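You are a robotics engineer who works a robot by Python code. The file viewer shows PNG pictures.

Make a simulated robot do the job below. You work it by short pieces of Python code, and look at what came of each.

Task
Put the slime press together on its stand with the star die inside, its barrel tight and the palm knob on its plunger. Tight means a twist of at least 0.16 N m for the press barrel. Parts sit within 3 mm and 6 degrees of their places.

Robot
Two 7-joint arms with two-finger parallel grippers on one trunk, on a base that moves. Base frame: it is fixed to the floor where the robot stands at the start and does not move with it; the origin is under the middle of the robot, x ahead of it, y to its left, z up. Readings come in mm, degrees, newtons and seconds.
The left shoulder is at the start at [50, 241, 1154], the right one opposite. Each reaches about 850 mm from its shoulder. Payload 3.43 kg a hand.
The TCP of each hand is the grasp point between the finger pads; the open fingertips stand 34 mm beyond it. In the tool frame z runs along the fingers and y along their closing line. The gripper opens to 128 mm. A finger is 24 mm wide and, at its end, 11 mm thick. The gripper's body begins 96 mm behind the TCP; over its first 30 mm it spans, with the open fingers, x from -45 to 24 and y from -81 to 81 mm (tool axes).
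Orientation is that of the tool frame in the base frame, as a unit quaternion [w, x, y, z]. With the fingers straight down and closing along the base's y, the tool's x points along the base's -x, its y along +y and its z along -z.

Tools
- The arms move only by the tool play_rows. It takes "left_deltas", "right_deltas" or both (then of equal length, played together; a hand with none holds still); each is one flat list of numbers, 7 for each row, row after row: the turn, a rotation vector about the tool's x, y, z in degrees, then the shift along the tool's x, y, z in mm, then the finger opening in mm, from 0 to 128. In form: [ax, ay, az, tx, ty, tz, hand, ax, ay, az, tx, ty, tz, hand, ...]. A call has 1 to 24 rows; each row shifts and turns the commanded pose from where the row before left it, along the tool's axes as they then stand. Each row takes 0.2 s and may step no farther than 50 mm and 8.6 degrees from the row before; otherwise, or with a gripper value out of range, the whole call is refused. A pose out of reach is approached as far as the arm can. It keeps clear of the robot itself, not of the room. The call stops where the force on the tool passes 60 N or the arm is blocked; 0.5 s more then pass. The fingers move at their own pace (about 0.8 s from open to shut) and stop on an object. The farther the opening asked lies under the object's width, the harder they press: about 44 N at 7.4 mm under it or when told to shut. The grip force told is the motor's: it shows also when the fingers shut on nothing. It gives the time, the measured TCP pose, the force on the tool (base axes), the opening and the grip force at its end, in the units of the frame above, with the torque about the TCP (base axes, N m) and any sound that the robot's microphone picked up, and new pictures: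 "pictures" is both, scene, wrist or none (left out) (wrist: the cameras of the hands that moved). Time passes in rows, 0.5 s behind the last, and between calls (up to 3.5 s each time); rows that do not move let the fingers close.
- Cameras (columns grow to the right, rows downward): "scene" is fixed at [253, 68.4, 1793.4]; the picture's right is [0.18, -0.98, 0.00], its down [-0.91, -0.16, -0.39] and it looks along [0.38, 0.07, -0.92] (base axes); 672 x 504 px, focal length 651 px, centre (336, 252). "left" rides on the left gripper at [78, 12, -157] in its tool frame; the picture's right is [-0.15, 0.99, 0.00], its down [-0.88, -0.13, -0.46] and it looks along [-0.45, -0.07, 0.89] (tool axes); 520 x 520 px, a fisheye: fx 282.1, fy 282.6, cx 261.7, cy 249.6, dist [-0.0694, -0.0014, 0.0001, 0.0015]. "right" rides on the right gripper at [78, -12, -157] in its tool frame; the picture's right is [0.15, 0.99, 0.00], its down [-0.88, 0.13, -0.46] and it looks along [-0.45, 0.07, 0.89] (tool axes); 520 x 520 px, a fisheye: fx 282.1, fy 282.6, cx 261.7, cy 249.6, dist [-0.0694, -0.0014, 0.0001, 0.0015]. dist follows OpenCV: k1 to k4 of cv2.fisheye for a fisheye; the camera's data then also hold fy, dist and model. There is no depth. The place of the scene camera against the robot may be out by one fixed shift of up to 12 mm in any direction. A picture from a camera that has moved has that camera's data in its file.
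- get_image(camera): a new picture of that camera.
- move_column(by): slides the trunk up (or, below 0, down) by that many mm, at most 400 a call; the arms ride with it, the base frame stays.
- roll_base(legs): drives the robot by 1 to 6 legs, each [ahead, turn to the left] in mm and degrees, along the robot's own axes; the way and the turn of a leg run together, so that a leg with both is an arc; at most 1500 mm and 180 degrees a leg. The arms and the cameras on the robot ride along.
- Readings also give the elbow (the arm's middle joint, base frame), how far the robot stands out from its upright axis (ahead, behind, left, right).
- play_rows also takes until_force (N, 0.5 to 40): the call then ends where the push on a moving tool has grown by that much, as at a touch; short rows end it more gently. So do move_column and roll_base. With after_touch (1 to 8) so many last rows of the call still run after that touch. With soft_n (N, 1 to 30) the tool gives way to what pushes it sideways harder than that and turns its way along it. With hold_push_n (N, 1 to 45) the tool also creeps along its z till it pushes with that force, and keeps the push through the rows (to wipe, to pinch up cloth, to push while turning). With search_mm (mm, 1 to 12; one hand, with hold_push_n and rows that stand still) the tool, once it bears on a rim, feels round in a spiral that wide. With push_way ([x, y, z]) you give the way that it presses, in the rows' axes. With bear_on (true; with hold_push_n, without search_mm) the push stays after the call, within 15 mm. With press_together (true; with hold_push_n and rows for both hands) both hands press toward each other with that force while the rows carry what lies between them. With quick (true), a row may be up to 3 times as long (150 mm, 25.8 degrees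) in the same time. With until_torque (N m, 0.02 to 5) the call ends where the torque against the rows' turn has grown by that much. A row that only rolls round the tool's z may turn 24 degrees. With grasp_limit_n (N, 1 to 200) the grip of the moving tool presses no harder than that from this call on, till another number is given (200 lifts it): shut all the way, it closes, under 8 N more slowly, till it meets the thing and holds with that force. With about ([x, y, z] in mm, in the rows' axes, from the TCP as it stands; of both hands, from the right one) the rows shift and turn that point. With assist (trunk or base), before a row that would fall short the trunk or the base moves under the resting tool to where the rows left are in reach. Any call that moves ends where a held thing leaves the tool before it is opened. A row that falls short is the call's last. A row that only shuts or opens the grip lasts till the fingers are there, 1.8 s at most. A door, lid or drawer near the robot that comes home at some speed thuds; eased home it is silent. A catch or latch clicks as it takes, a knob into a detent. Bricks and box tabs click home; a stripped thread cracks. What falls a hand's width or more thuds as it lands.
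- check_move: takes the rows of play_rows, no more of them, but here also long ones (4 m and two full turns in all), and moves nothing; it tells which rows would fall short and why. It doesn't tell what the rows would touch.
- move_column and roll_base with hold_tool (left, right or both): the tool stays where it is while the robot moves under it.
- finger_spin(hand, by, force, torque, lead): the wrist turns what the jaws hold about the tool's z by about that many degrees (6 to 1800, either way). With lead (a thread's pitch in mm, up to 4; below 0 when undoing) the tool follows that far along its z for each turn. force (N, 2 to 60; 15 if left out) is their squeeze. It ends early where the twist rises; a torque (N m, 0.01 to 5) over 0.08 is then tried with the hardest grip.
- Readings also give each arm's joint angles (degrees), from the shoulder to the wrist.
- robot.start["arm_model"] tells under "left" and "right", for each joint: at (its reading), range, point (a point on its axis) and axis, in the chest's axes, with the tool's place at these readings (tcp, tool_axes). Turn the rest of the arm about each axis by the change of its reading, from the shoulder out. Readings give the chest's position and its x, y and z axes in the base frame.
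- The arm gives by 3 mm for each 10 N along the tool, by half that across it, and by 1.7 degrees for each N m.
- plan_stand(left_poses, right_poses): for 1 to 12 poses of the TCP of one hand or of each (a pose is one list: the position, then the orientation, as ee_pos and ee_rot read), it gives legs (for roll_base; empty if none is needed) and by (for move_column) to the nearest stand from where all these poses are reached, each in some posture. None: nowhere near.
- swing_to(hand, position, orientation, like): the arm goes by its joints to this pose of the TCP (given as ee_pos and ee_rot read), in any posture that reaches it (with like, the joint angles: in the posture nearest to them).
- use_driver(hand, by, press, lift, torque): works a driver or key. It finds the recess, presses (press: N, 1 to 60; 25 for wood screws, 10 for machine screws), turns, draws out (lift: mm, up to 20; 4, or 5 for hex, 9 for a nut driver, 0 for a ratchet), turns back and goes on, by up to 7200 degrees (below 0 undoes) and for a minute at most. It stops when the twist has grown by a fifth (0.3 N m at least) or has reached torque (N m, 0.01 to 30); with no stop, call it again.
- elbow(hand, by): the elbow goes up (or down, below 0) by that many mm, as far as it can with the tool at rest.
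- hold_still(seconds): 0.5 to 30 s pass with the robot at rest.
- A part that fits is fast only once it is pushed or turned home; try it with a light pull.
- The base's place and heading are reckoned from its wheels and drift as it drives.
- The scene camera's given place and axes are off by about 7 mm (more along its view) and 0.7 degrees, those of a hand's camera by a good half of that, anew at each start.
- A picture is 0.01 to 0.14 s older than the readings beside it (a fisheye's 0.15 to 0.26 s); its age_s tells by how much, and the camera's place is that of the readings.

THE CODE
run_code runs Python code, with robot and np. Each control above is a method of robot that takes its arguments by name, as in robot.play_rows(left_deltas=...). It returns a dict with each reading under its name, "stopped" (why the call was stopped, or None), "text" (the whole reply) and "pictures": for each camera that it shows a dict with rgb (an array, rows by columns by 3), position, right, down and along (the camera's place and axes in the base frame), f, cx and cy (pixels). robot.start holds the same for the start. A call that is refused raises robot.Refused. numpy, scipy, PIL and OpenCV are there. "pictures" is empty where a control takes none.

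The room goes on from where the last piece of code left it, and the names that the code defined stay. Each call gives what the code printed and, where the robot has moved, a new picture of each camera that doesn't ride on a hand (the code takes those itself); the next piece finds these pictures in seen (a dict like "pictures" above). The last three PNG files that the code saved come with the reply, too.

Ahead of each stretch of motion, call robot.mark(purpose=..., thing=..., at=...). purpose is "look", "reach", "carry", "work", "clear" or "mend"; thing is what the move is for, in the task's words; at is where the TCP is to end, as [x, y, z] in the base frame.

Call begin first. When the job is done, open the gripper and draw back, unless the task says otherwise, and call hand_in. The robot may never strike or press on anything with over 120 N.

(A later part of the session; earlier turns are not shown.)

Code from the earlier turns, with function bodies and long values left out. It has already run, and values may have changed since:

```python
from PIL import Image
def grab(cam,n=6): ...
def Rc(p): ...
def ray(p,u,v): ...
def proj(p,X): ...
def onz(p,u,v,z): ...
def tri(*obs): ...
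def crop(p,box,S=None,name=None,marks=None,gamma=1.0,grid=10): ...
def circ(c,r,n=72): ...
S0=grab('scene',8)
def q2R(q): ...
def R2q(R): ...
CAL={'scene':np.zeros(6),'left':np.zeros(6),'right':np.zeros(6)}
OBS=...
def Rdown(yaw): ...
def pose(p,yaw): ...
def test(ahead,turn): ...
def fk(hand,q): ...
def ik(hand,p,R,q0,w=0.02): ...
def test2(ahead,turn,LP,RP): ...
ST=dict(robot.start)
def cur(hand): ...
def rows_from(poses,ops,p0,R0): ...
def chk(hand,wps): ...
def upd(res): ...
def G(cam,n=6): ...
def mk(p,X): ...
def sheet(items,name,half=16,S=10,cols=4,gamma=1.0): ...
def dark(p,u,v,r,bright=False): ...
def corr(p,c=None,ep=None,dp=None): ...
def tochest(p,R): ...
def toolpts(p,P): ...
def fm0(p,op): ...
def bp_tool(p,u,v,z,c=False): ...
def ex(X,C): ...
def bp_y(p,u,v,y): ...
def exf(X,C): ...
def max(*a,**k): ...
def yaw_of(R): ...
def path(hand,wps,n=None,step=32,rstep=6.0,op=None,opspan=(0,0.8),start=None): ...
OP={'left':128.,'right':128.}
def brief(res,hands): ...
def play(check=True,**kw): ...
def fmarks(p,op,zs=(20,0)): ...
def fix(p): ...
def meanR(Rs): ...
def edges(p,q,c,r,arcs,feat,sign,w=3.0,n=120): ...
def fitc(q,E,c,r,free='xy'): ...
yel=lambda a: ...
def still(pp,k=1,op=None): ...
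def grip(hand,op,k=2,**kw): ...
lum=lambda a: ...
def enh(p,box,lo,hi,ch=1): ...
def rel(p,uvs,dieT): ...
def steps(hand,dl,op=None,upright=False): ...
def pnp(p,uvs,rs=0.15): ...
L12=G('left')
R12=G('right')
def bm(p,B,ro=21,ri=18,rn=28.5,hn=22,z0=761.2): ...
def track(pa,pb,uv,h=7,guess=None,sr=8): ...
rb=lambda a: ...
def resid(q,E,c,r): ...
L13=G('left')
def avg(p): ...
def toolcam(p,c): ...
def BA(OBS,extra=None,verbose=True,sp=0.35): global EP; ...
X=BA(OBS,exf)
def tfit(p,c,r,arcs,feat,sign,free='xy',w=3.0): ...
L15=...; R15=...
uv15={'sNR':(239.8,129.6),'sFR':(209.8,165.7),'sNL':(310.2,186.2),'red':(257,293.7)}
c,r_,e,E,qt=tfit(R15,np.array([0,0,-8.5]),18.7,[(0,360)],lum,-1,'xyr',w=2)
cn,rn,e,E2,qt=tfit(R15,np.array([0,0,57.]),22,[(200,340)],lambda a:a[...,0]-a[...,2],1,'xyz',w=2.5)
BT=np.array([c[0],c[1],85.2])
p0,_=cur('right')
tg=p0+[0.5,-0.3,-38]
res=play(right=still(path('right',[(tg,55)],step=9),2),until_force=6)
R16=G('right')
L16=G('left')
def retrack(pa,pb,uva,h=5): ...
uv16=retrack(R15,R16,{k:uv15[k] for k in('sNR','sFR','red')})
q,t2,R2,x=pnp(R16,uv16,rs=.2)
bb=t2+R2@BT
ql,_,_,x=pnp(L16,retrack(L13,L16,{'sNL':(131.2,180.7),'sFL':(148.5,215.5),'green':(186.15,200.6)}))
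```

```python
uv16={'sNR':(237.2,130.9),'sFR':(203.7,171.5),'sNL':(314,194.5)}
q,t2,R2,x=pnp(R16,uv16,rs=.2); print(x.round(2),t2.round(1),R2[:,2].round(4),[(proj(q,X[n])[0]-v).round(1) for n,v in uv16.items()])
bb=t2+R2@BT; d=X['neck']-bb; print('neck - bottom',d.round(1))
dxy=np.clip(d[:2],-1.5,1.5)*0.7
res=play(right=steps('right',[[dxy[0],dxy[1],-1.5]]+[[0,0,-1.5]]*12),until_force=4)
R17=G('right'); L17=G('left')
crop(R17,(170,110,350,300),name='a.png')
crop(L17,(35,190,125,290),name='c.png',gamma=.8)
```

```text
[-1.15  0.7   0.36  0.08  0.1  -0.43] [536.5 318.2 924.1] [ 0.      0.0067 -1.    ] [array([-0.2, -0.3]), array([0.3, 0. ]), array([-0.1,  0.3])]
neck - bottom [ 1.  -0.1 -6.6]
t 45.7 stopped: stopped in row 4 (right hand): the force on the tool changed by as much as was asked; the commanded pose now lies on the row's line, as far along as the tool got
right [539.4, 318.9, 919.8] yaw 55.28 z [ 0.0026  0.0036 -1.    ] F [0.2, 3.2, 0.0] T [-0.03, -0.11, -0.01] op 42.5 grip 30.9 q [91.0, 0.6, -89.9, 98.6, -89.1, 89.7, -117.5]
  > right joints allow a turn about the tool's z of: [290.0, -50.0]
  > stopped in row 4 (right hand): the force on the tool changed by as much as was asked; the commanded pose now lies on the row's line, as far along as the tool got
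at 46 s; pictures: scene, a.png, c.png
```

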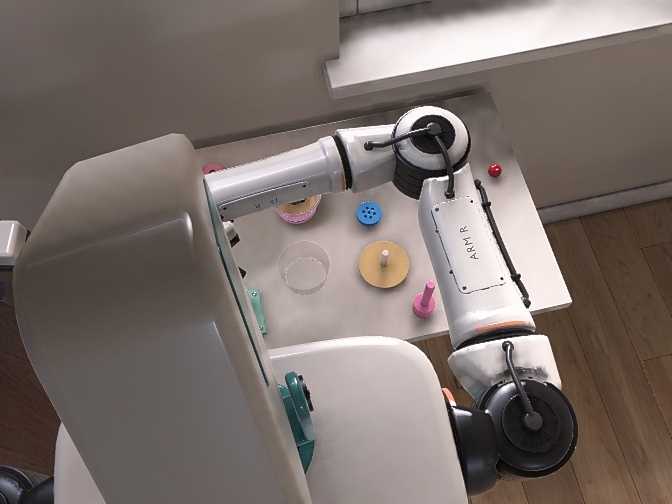

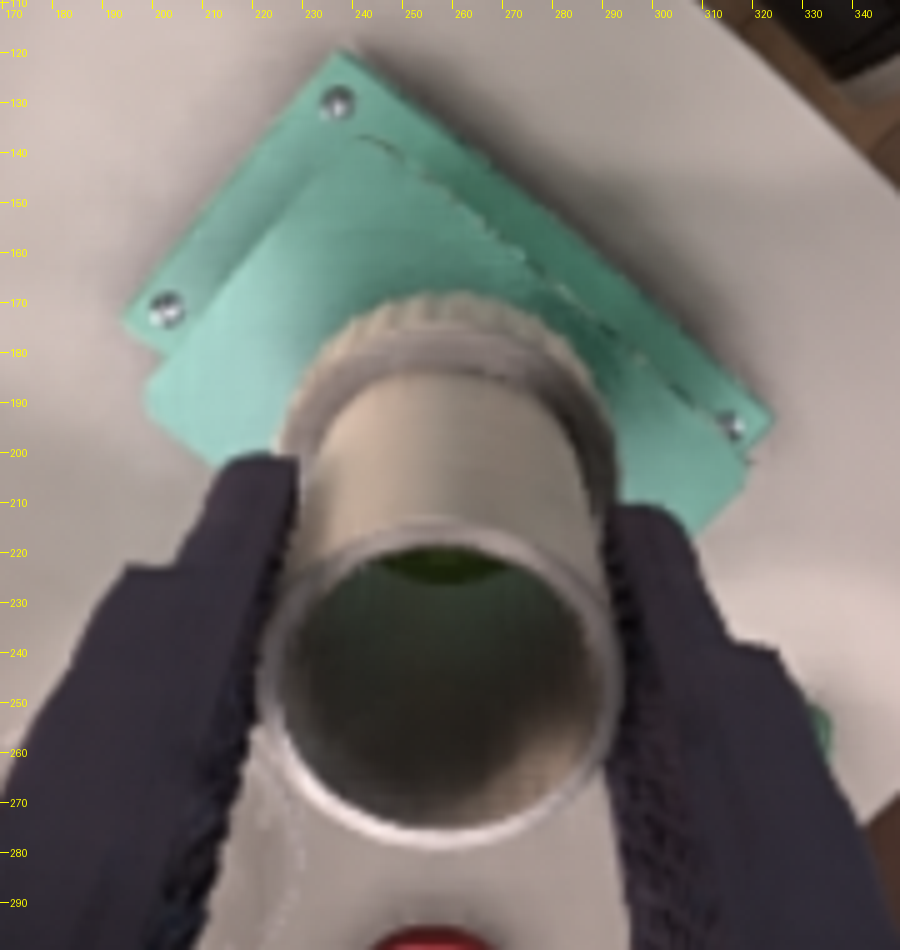

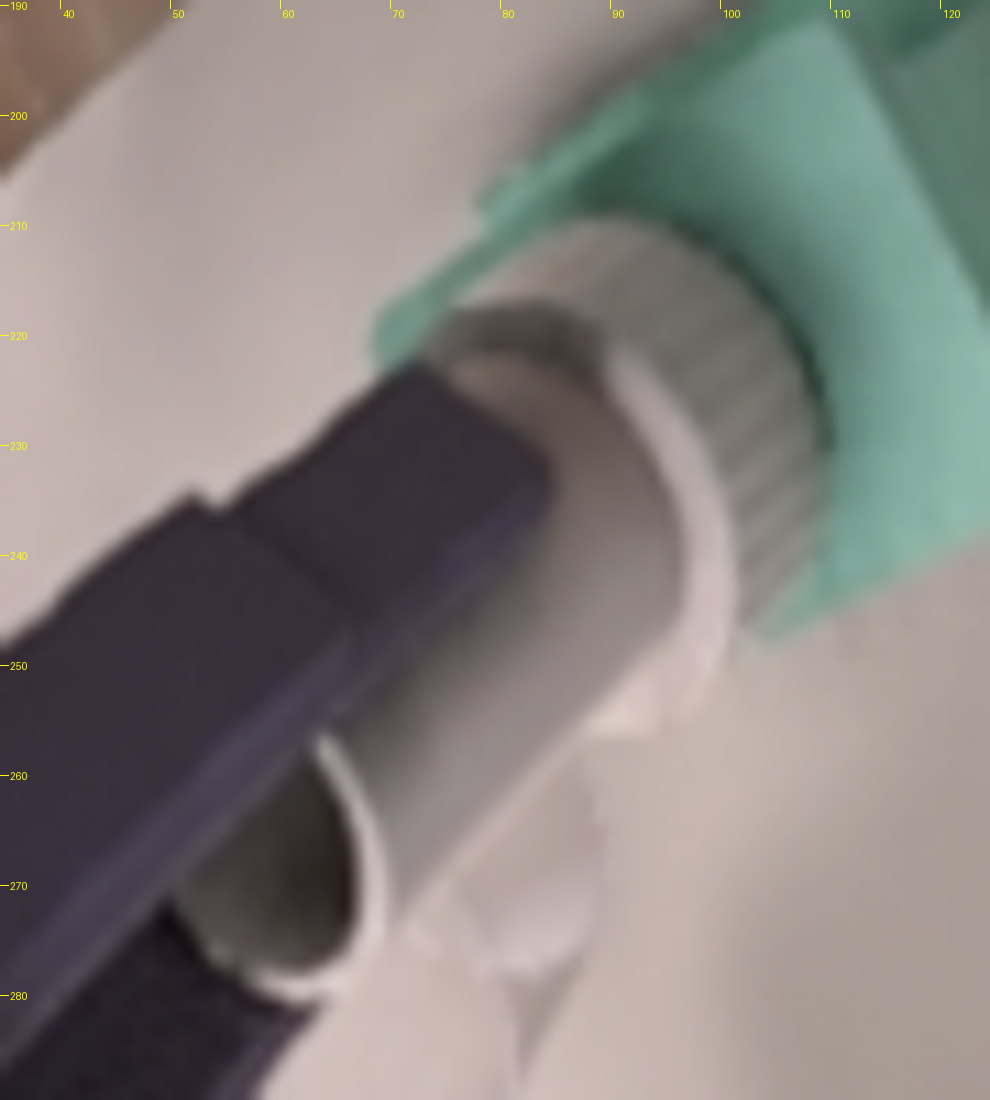

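```python
uv17={'sNR':(237.0,129.9),'sFR':(202.9,171.5),'sNL':(315.7,194.8)}
sheet([(R16,*v,k) for k,v in uv16.items()]+[(R17,*v,k) for k,v in uv17.items()],'b.png',half=10,S=14,cols=3)
q,t2,R2,x=pnp(R17,uv17,rs=.2); print(x.round(2),t2.round(1),R2[:,2].round(4),[(proj(q,X[n])[0]-v).round(1) for n,v in uv17.items()])
for p in (R15,R16,R17):
    c,r_,e,E,qt=tfit(p,np.array([0,0,-8.5]),19.1,[(0,360)],lum,-1,'xyr',w=2)
    cn,rn,e2,E2,qt=tfit(p,np.array([0,0,85.2]),29.3,[(200,340)],lambda a:a[...,0]-a[...,1],1,'xy',w=2.5); print(c.round(2),round(r_,2),cn.round(2),round(e2,2))
bb=t2+R2@cn; print('bottom-neck',(bb-X['neck']).round(1),'top-neck',(t2+R2@c-X['neck']).round(1))
# platform height from its corner
print('platform corner',tri((corr(R12),366.8,81.8),(corr(L12),190.5,173),(corr(S0),251.5,320.5)))
```

```text
[-1.97  0.93 -2.05  0.06  0.15 -0.56] [537.7 319.6 917.7] [-0.      0.0046 -1.    ] [array([-0.1, -0.3]), array([0.4, 0. ]), array([-0.2,  0.3])]
[ 0.12  0.08 -8.5 ] 19.18 [2.70e-01 3.00e-02 8.52e+01] 0.17
[-0.08 -0.01 -8.5 ] 19.07 [2.60e-01 4.00e-02 8.52e+01] 0.09
[-0.17  0.1  -8.5 ] 19.01 [ 0.71 -0.26 85.2 ] 0.11
bottom-neck [0.1 0.6 0.2] top-neck [ 0.3  1.  93.9]
platform corner (array([526. , 261.2, 818.5]), [0.7, 1.0, 1.2])
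at 46 s; pictures: b.png
```

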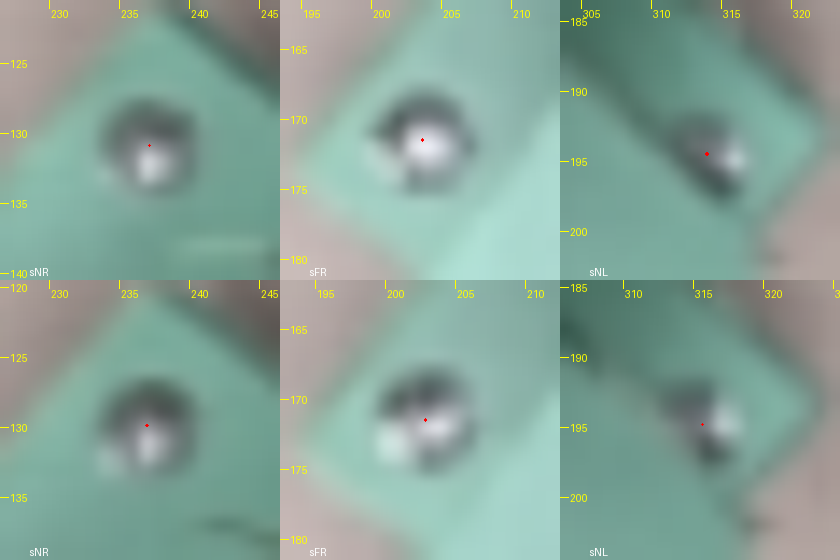

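```python
robot.mark(purpose='work',thing='press barrel',at=[538,319,915])
rows=[0,0,0,0,0,0,37.]*2+[0,0,8,0,0,0,37.]+[0,0,15,0,0,0,37.]*7+[0,0,7,0,0,0,37.]+[0,0,0,0,0,0,37.]*2
c=robot.check_move(right_deltas=rows); print(c['text'])
if 'every row' in c['text']:
    res=upd(robot.play_rows(right_deltas=rows,hold_push_n=6,until_torque=0.2)); brief(res,['right'])
    R18=G('right'); L18=G('left')
    crop(R18,(150,90,370,300),name='a.png',marks=mk(fix(R18),X))
    crop(L18,(35,190,125,290),name='c.png',gamma=.8)
```

```text
every row is in reach
t 48.5 stopped: None
right [538.8, 320.1, 918.8] yaw -64.58 z [ 0.  0. -1.] F [-0.9, 3.4, 6.4] T [0.0, -0.01, -0.01] op 42.5 grip 30.1 q [91.5, 0.2, -90.5, 98.0, -88.7, 89.3, 2.1]
  > right joints allow a turn about the tool's z of: [170.0, -170.0]
at 49 s; pictures: scene, a.png, c.png
```

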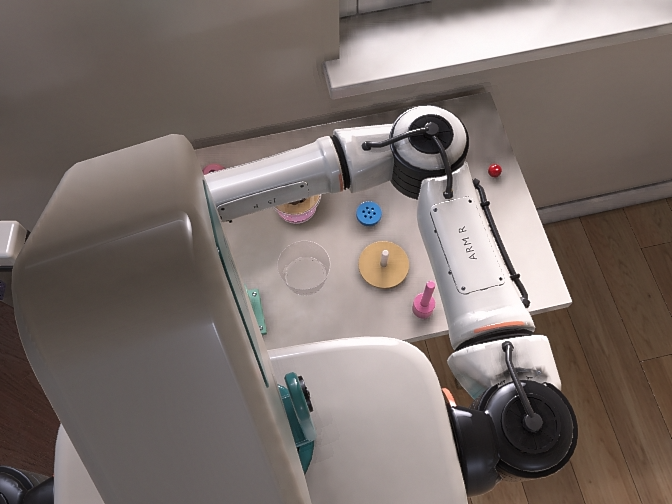

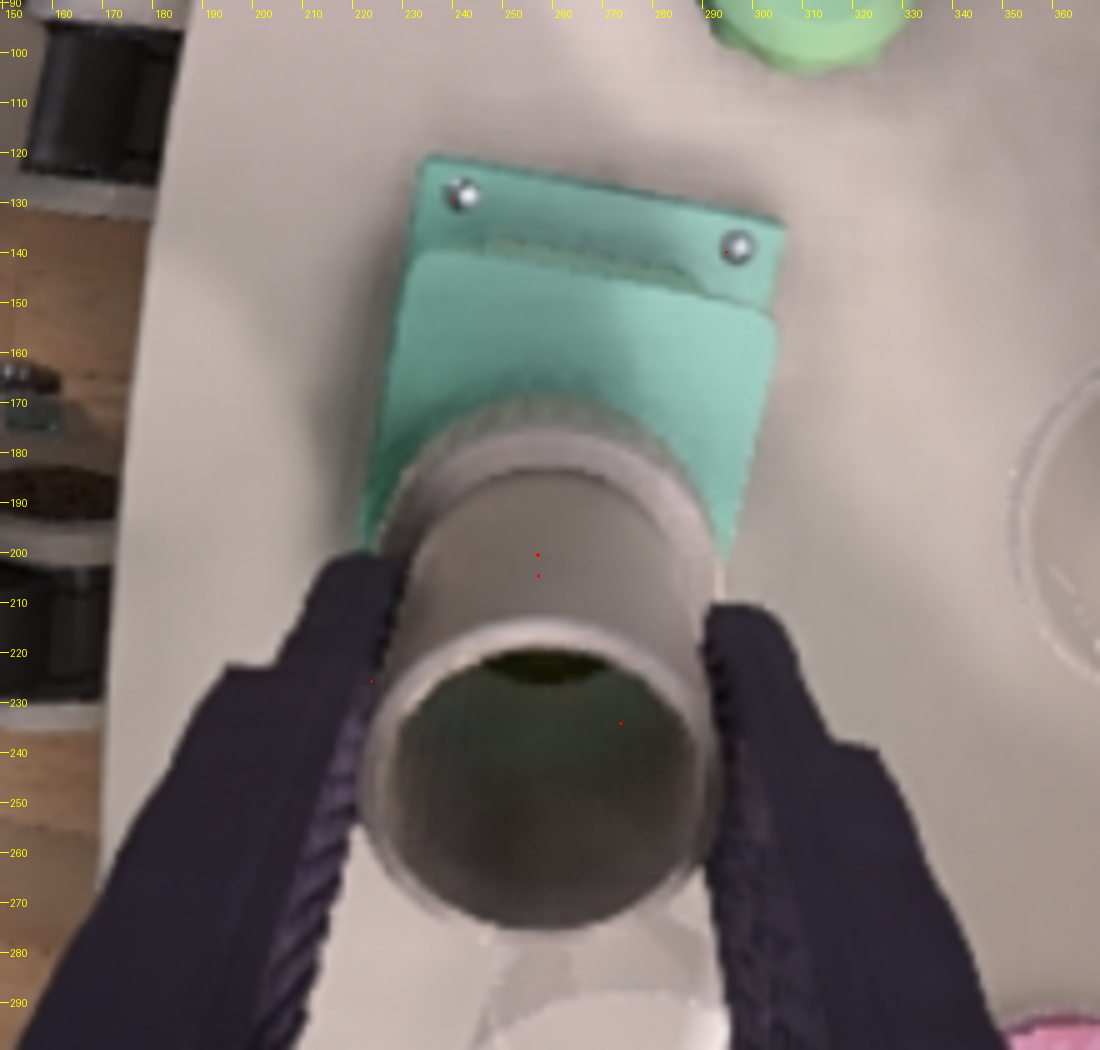

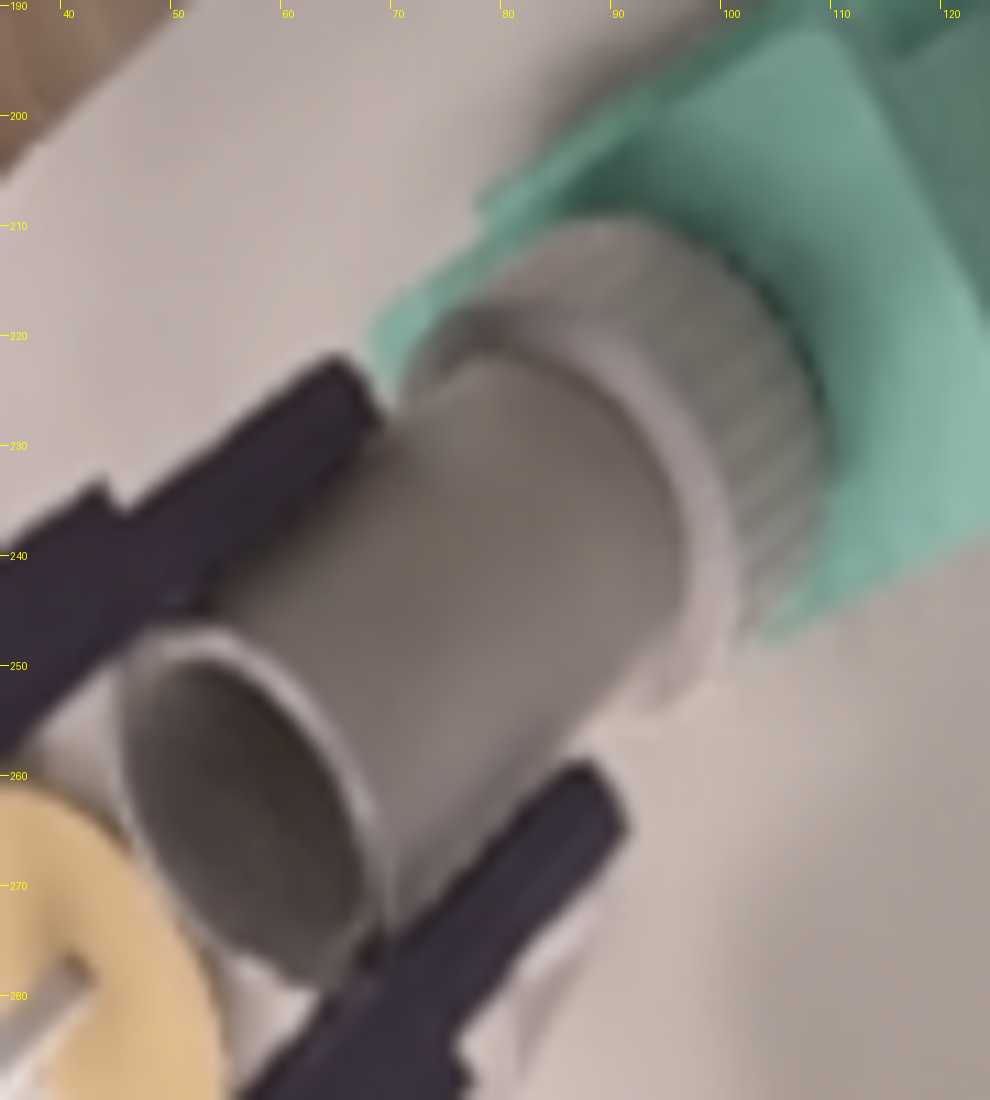

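```python
res=upd(robot.finger_spin(hand='right',by=360,force=20,torque=0.22,lead=3)); brief(res,['right']); OP['right']=ST['right_opening']
R19=G('right'); L19=G('left')
crop(R19,(150,90,370,300),name='a.png',marks=mk(fix(R19),X))
a=crop(L18,(35,195,125,290),S=7,gamma=.8); b=crop(L19,(35,195,125,290),S=7,gamma=.8); Image.fromarray(np.hstack([a,b])).save('c.png')
print(track(L18,L19,(131.2,180.5)),track(L18,L19,(98,236),h=6),track(L17,L18,(98,236),h=6),track(L17,L18,(131.2,180.5)))
```

```text
t 76.4 stopped: None
right [539.1, 320.5, 916.7] yaw -65.09 z [-0.0034  0.0022 -1.    ] F [-0.5, 0.7, -0.3] T [-0.01, -0.01, -0.02] op 64.6 grip 0.0 q [91.2, 0.4, -90.7, 98.2, -88.8, 89.0, 2.4]
  > fingers rolled: 360.0
  > strokes: 4
((131.45, 180.5), 0.99) ((99.25, 234.75), 0.99) ((98.5, 236.5), 0.97) ((130.95, 180.5), 0.99)
at 76 s; pictures: scene, a.png, c.png
```

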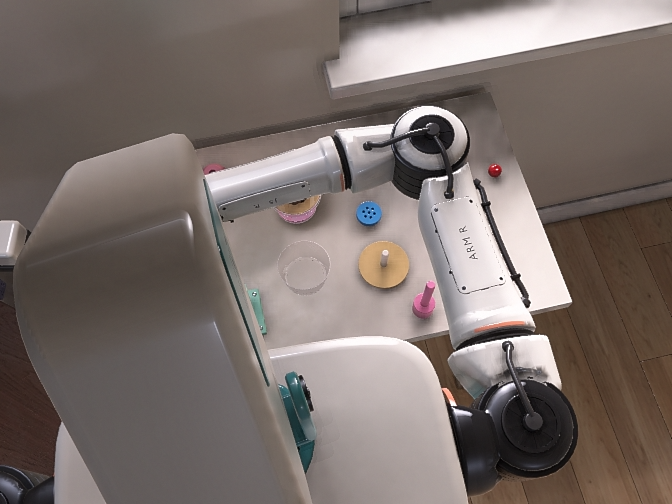

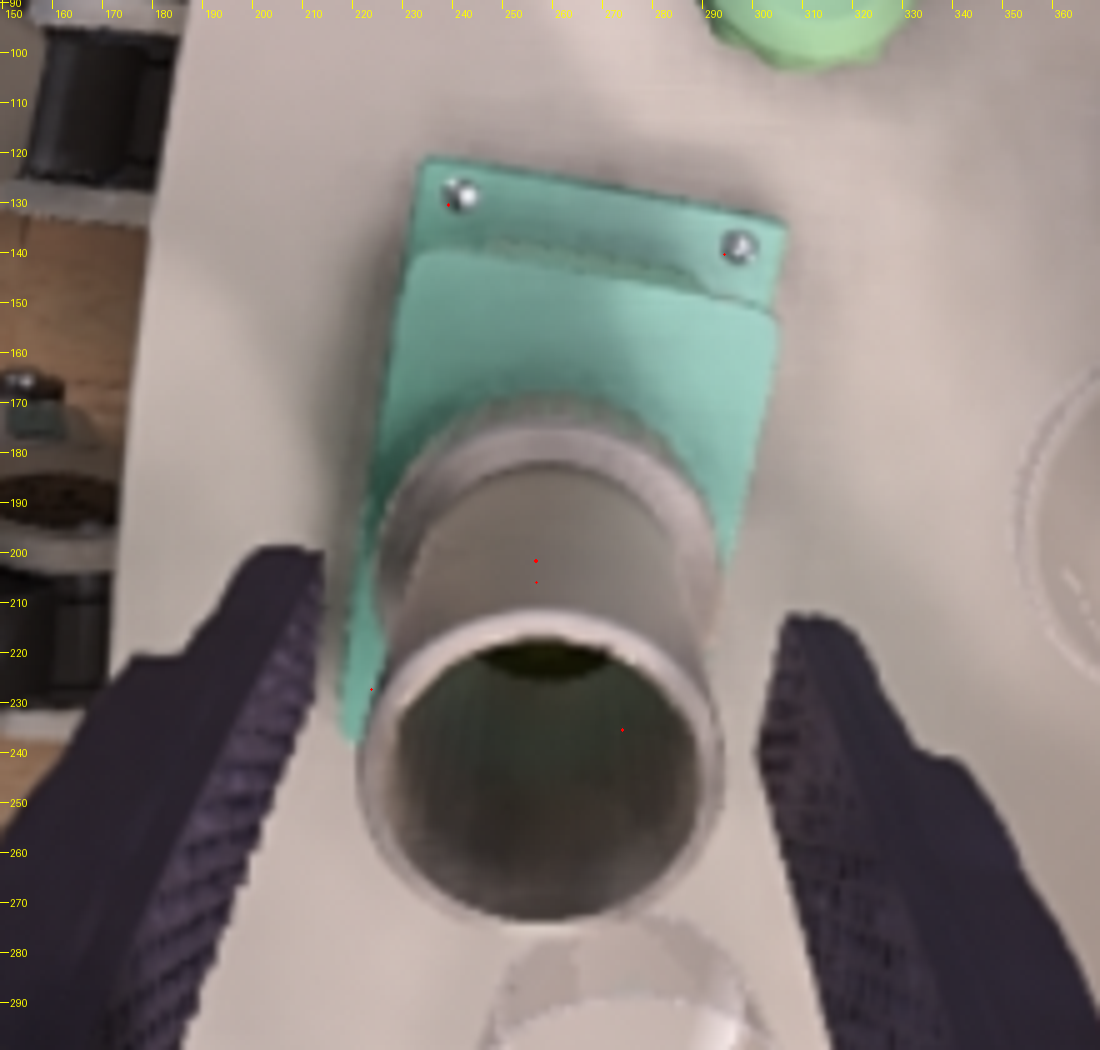

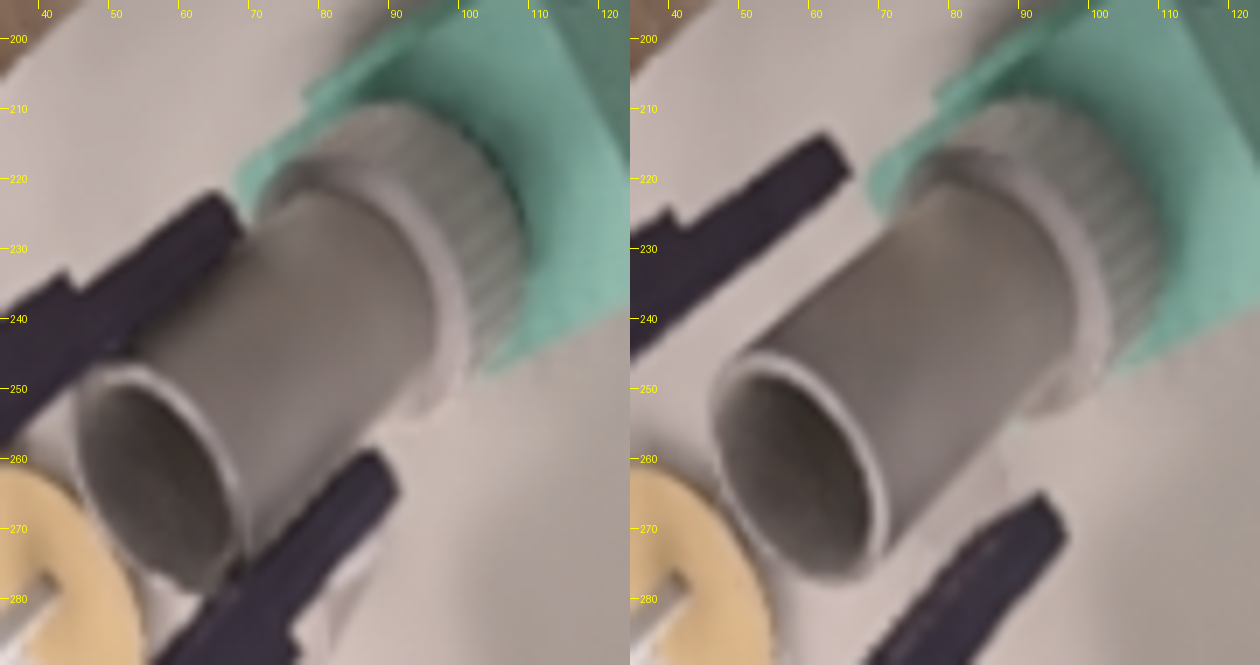

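```python
robot.mark(purpose='work',thing='press barrel',at=[539,320,909])
res=upd(robot.finger_spin(hand='right',by=1260,force=15,torque=0.22,lead=3)); brief(res,['right']); OP['right']=ST['right_opening']
R20=G('right'); L20=G('left')
crop(R20,(150,90,370,300),name='a.png',marks=mk(fix(R20),X))
a=crop(L19,(35,195,125,290),S=7,gamma=.8); b=crop(L20,(35,195,125,290),S=7,gamma=.8); Image.fromarray(np.hstack([a,b])).save('c.png')
print(track(L19,L20,(131.2,180.5)),track(L19,L20,(99,235),h=6))
```

```text
t 126.8 stopped: the twist at the wrist rose to the torque asked for
right [538.6, 320.1, 910.1] yaw -60.41 z [-0.0081  0.014  -0.9999] F [-0.4, 0.5, -0.3] T [0.03, 0.02, -0.02] op 65.9 grip 0.1 q [90.6, 0.9, -91.2, 98.7, -89.5, 87.8, -2.1]
  > fingers rolled: 589.0
  > strokes: 6
  > stopped: the twist at the wrist rose to the torque asked for
((131.2, 180.5), 1.0) ((100.5, 232.5), 0.99)
at 127 s; pictures: scene, a.png, c.png
```

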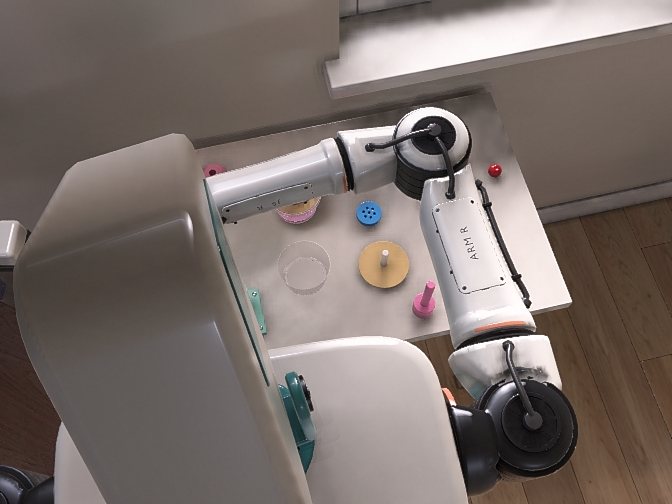

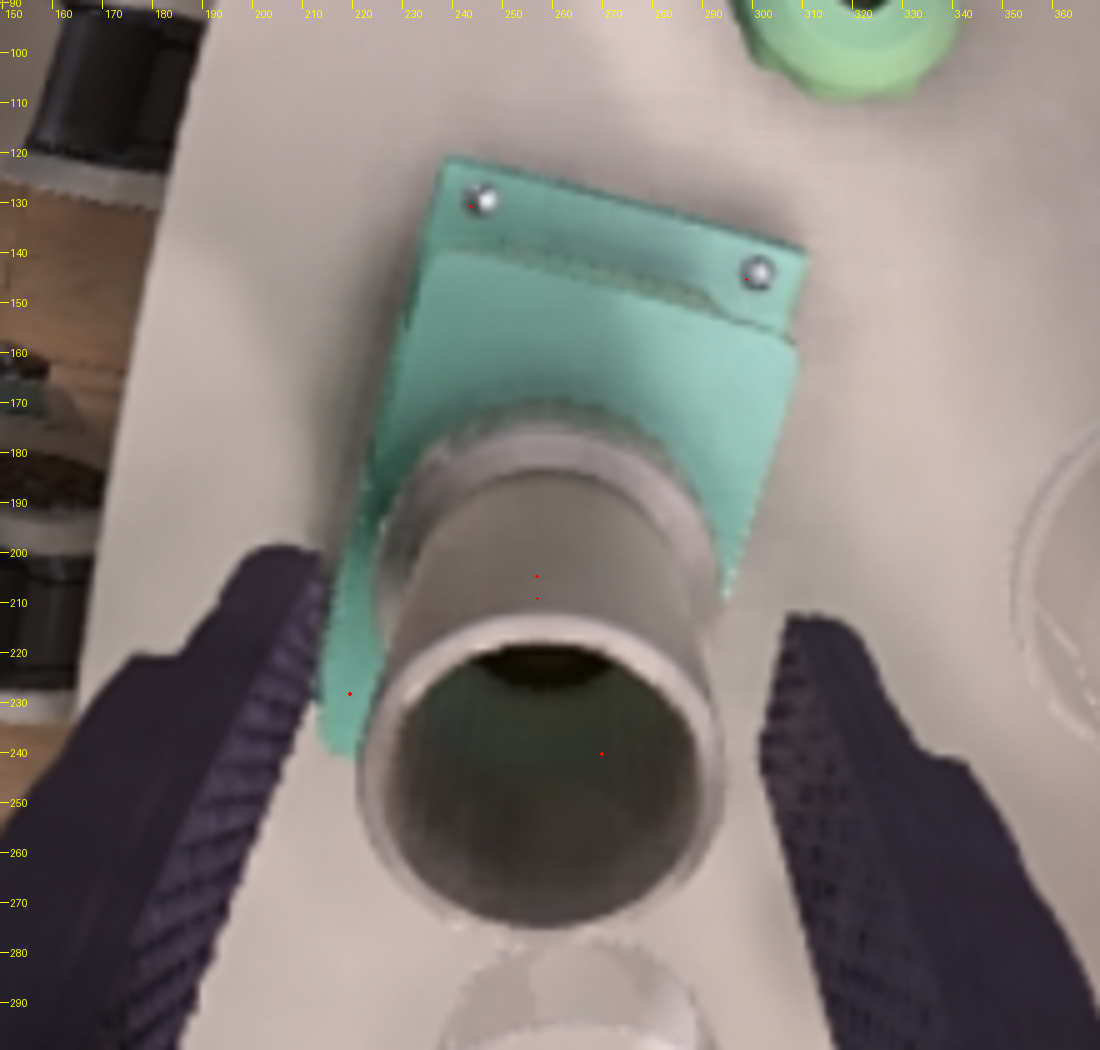

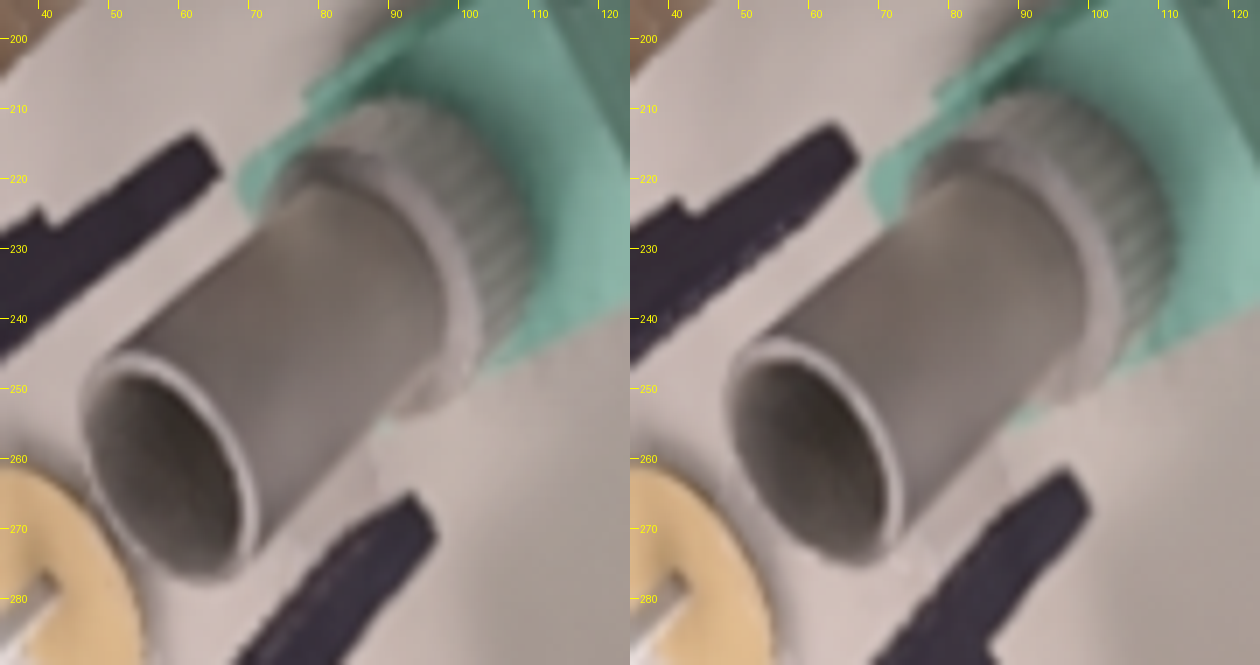

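```python
uv18={'sNL':(241.9,128.3),'sFL':(296.8,138.8)}; uv19={'sNL':(241.6,128.5),'sFL':(297.2,138.7)}; uv20={'sNL':(245.5,129.5),'sFL':(301.1,144.1)}
sheet([(p,*v,k) for p,u in((R18,uv18),(R19,uv19),(R20,uv20)) for k,v in u.items()],'b.png',half=10,S=10,cols=6)
uv15['sNL']=(309.7,186.5)
for p,u in ((R15,uv15),(R16,uv16),(R17,uv17),(R18,uv18),(R19,uv19),(R20,uv20)):
    avg(p)
    for k,v in u.items(): OBS[k].append((p,*v,0.6 if (k=='sNL' and p in (R15,R16,R17)) else 0.35)) if False else OBS[k].append((p,*v,0.6 if (k=='sNL' and any(p is z for z in (R15,R16,R17))) else 0.35))
avg(L20); u=retrack(L13,L20,{'sNL':(131.2,180.7),'sFL':(148.5,215.5),'green':(186.15,200.6)})
for k,v in u.items(): OBS[k].append((L20,*v))
c,r_,e,E,qt=tfit(R20,np.array([0,0,-8.]),19.1,[(0,360)],lum,-1,'xyr',w=2.5); print('mouth in tool',c,r_,e); uvR=proj(qt,c)[0]
ql=corr(L20); c0=X['neck']+[0,0,85.]; E=edges(L20,ql,c0,19.1,[(200,90)],lum,-1,w=2); cl,rl,e=fitc(ql,E,c0,19.1,'xy'); print(cl,e); uvL=proj(ql,cl)[0]
OBS['mouth']=[(R20,*uvR,.3),(L20,*uvL,.5)]
X=BA(OBS,exf)
print('mouth-neck',(X['mouth']-X['neck']).round(1))
crop(L20,(35,225,90,290),name='c.png',gamma=.8,marks=[(proj(corr(L20),circ(X['mouth'],19.1)),(255,0,0)),(proj(corr(L20),circ(X['mouth'],22)),(255,0,0))])
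```

```text
mouth in tool [-0.09221737  0.31531883 -8.        ] 18.9795495782831 0.12797550833233728
[538.69736891 315.51518522 917.2940156 ] 0.24090968586710026
cost 82.0 dof 193 EP [ 3.33  3.55 -0.17]
scene [-0.47 -0.77  0.03  0.11 -0.36  0.51] [3.4  3.49 2.09 0.2  0.19 0.15]
left [-3.33  4.03  5.33 -0.1   0.14  0.41] [0.52 0.78 1.06 0.13 0.12 0.09]
right [ 3.67  3.19  2.16 -0.41 -0.35  0.17] [0.44 0.85 1.05 0.14 0.1  0.08]
neck [539.  319.6 832.1] [0.5 0.4 1.3] maxres 0.3
sNL [488.6 360.6 770.2] [0.5 0.4 1.3] maxres 0.9
sNR [532.9 255.3 770.2] [0.5 0.4 1.3] maxres 0.4
sFR [588.3 278.6 770.2] [0.5 0.4 1.3] maxres 0.2
red [623.5 475.3 774.8] [0.6 0.5 1.4] maxres 0.4
die [704.9 517.9 774.8] [0.7 0.7 1.4] maxres 0.2
green [519.4 447.8 780. ] [0.5 0.4 1.3] maxres 0.2
rod [ 6.133e+02 -8.000e-01  8.753e+02] [0.8 0.7 1.4] maxres 0.2
brown [666.5 -67.1 780. ] [0.8 0.7 1.3] maxres 0.1
peg [678.5  74.1 816.2] [1.3 0.8 2.3] maxres 0.1
pist [613.2  -0.8 788.3] [1.4 0.8 2.9] maxres 0.2
pinkh [797.3 400.6 780. ] [0.8 0.7 1.3] maxres 0.2
blue [767.2 112.7 774.8] [0.8 0.7 1.4] maxres 0.0
knob [851.8 145.4 785.4] [ 9.4  1.3 17.3] maxres 0.1
sFL [543.9 383.8 770.2] [0.5 0.4 1.3] maxres 0.2
fing [-0.6  1.2 33.8] [0.5 0.3 0.7] maxres 0.0
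bar [ 694.3 -161.1  854.8] [1.  0.8 1.9] maxres 0.3
star [539.3 319.5 843.3] [0.6 0.4 1.5] maxres 0.6
mouth [539.  319.3 919.5] [0.9 1.2 2.3] maxres 0.1
dp [('s', [-0.0, -0.0, 0.0]), ('l', [-0.0, -0.0, -0.1]), ('r', [0.0, 0.2, -0.2]), ('l', [-0.2, -0.3, -0.1]), ('r', [0.1, 0.0, -0.2]), ('l', [-0.3, -0.4, -1.2]), ('l', [1.6, 2.0, 0.5]), ('l', [0.4, -0.0, 0.1]), ('l', [-0.3, -0.7, 0.1]), ('l', [0.2, -1.0, -0.2]), ('l', [-0.2, 0.7, 0.3]), ('l', [0.5, 0.1, 0.2]), ('r', [-0.2, -0.4, 0.0]), ('r', [-0.1, -0.3, -0.2]), ('r', [0.3, -1.0, 0.3]), ('r', [-0.2, 0.6, 0.3]), ('r', [-0.7, 0.3, 0.2]), ('r', [-0.1, -0.1, 0.1]), ('l', [0.5, 0.2, -0.1]), ('r', [-0.0, 0.4, 0.5]), ('r', [-0.1, 0.5, -0.1])]
mouth-neck [ 0.1 -0.4 87.4]
at 127 s; pictures: b.png, c.png
```

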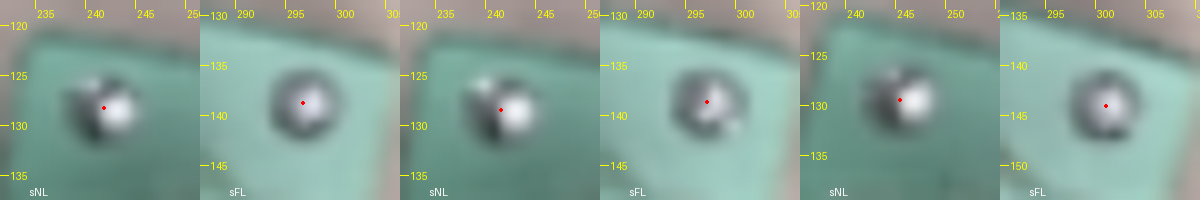

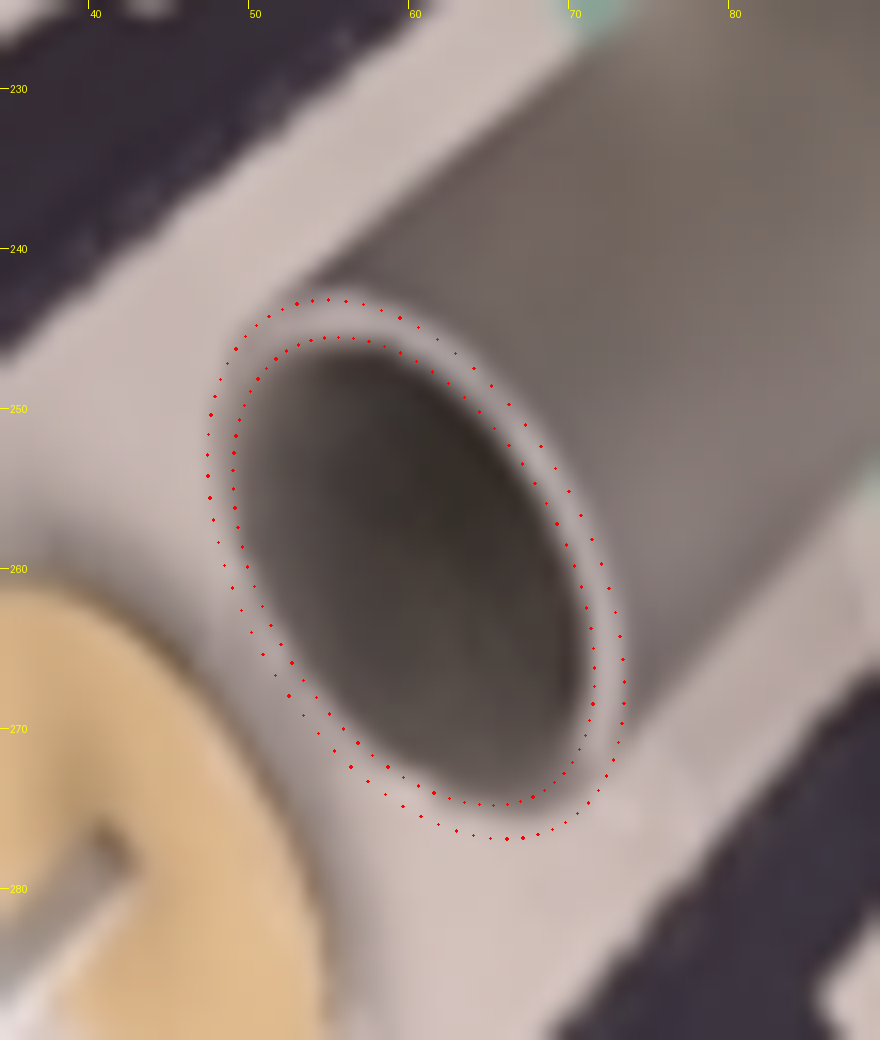

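```python
robot.mark(purpose='reach',thing='plunger',at=[613,-1,880])
res=play(right=still(path('right',[([539,319.5,962],-59),([553,270,990],-42),([598,70,975],14),([613.3,-0.8,925],28)],step=32,rstep=6.5,op=42,opspan=(0.3,0.85)),2))
if res:
    R21=G('right'); L21=G('left')
    crop(R21,(190,130,330,270),name='a.png',marks=mk(fix(R21),X)+fmarks(fix(R21),ST['right_opening']),gamma=1.2)
    crop(L21,(20,160,170,300),name='b.png',gamma=.8)
```

```text
t 130.9 stopped: None
right [610.7, -2.9, 925.8] yaw 27.88 z [ 0.0015  0.0024 -1.    ] F [0.0, 0.3, 0.4] T [-0.04, 0.0, 0.0] op 42.7 grip 0.1 q [80.7, 69.2, -77.6, 139.3, -89.3, 94.8, -118.3]
  > right joints allow a turn about the tool's z of: [290.0, -50.0]
at 131 s; pictures: scene, a.png, b.png
```

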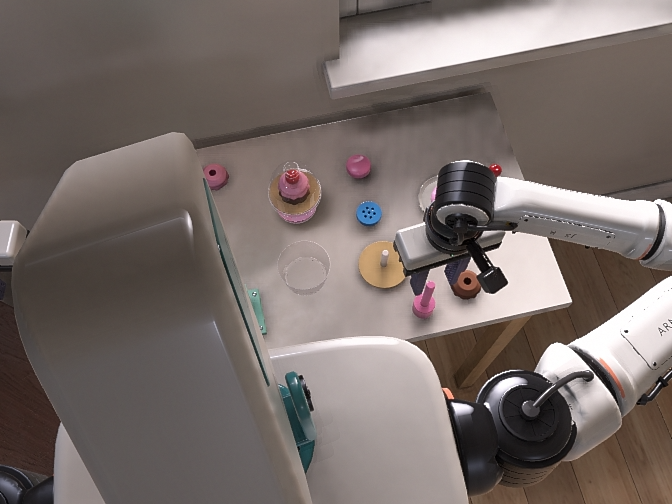

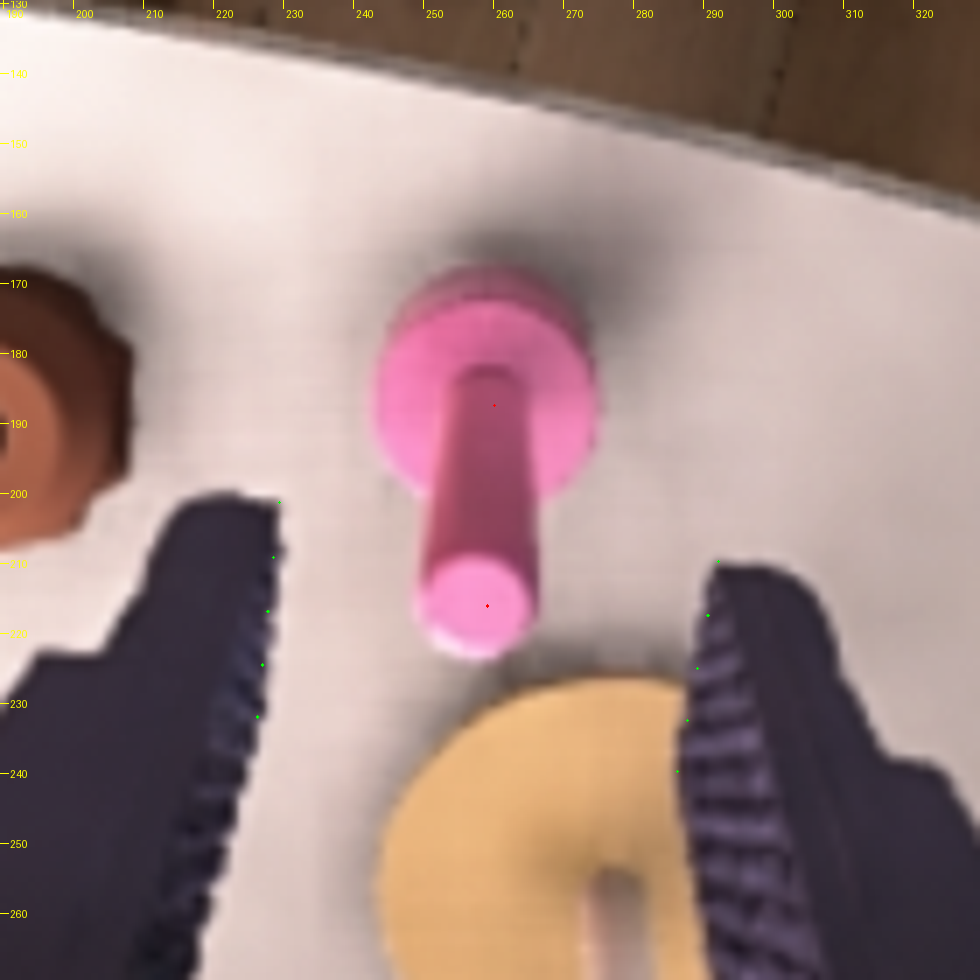

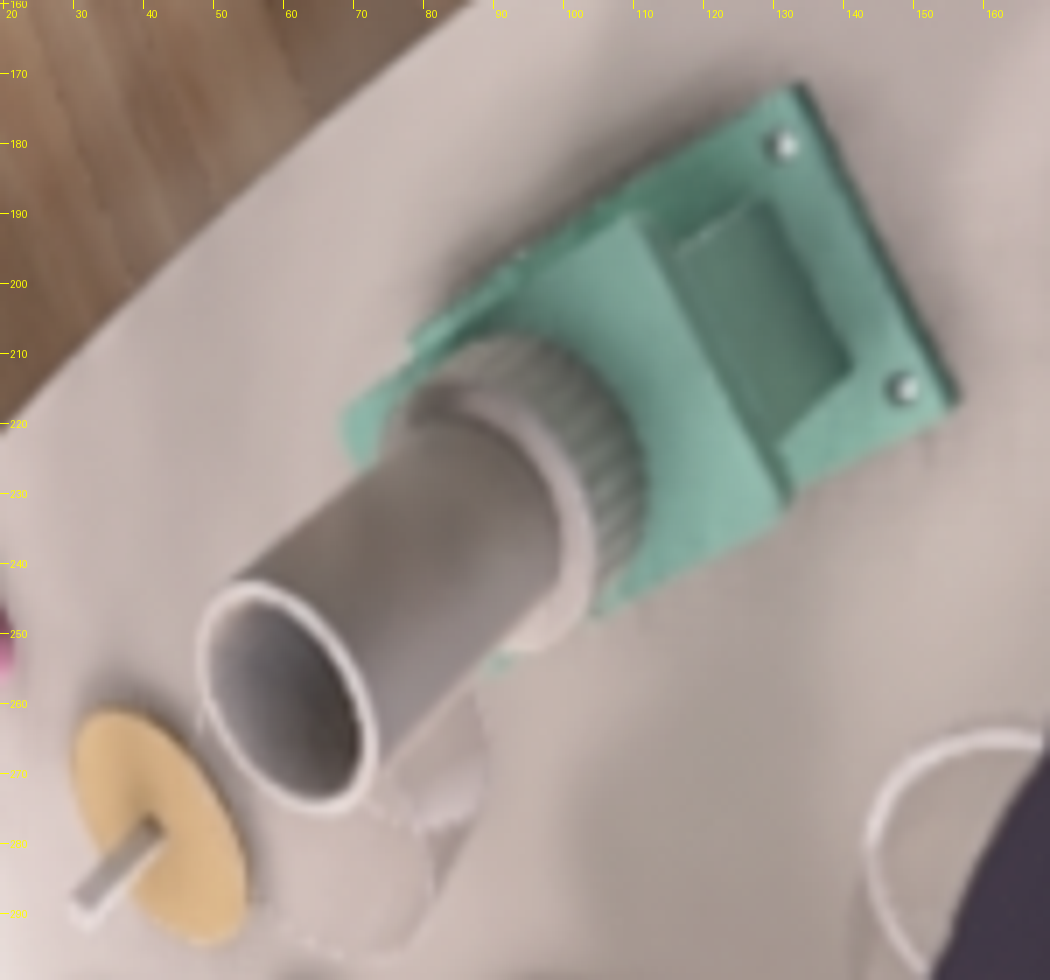

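```python
qt=toolcam(R21,CAL['right']); zt=R21['tcp'][2]-875.3
rt=onz(qt,257.4,216.1,zt); print('rod top in tool',rt)
pk=lambda a:a[...,0]-a[...,1]
c,r_,e,E,_=tfit(R21,onz(qt,259,187.5,zt+87),17.5,[(320,50),(130,200)],pk,1,'xyr',w=2); print('piston',c,r_,e)
c2,r2,e,E,_=tfit(R21,rt,6.5,[(170,10)],lum,1,'xyr',w=2); print('rod',c2,r2,e)
p0,R0_=cur('right'); tg=p0+R0_@np.array([rt[0]+0.3,rt[1],0]); tg[2]=879.5; print(tg)
res=play(right=still(path('right',[(tg+[0,0,25],28),(tg,28)],op=28,step=13),2))
R22=G('right'); qt=toolcam(R22,CAL['right'])
crop(R22,(200,150,320,270),name='a.png',marks=[(proj(qt,circ([0,0,R22['tcp'][2]-875.3],6.7)),(0,0,255))]+fmarks(fix(R22),ST['right_opening']),gamma=1.2)
```

```text
rod top in tool [-3.33421851 -0.80328834 50.5       ]
piston [ -3.31466306  -0.7008762  137.5       ] 17.417516299834066 0.11151613417450079
rod [-4.07535575 -1.11415197 50.5       ] 6.536439838279322 0.16975576733841358
[613.75768809  -2.19129728 879.5       ]
t 133.0 stopped: None
right [614.5, -1.8, 878.7] yaw 27.88 z [-5.0e-04  1.9e-03 -1.0e+00] F [0.8, 0.0, 0.1] T [0.03, 0.0, -0.06] op 28.2 grip 0.0 q [74.2, 68.8, -81.9, 138.0, -98.6, 89.8, -119.3]
  > right joints allow a turn about the tool's z of: [290.0, -50.0]
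at 133 s; pictures: scene, a.png
```

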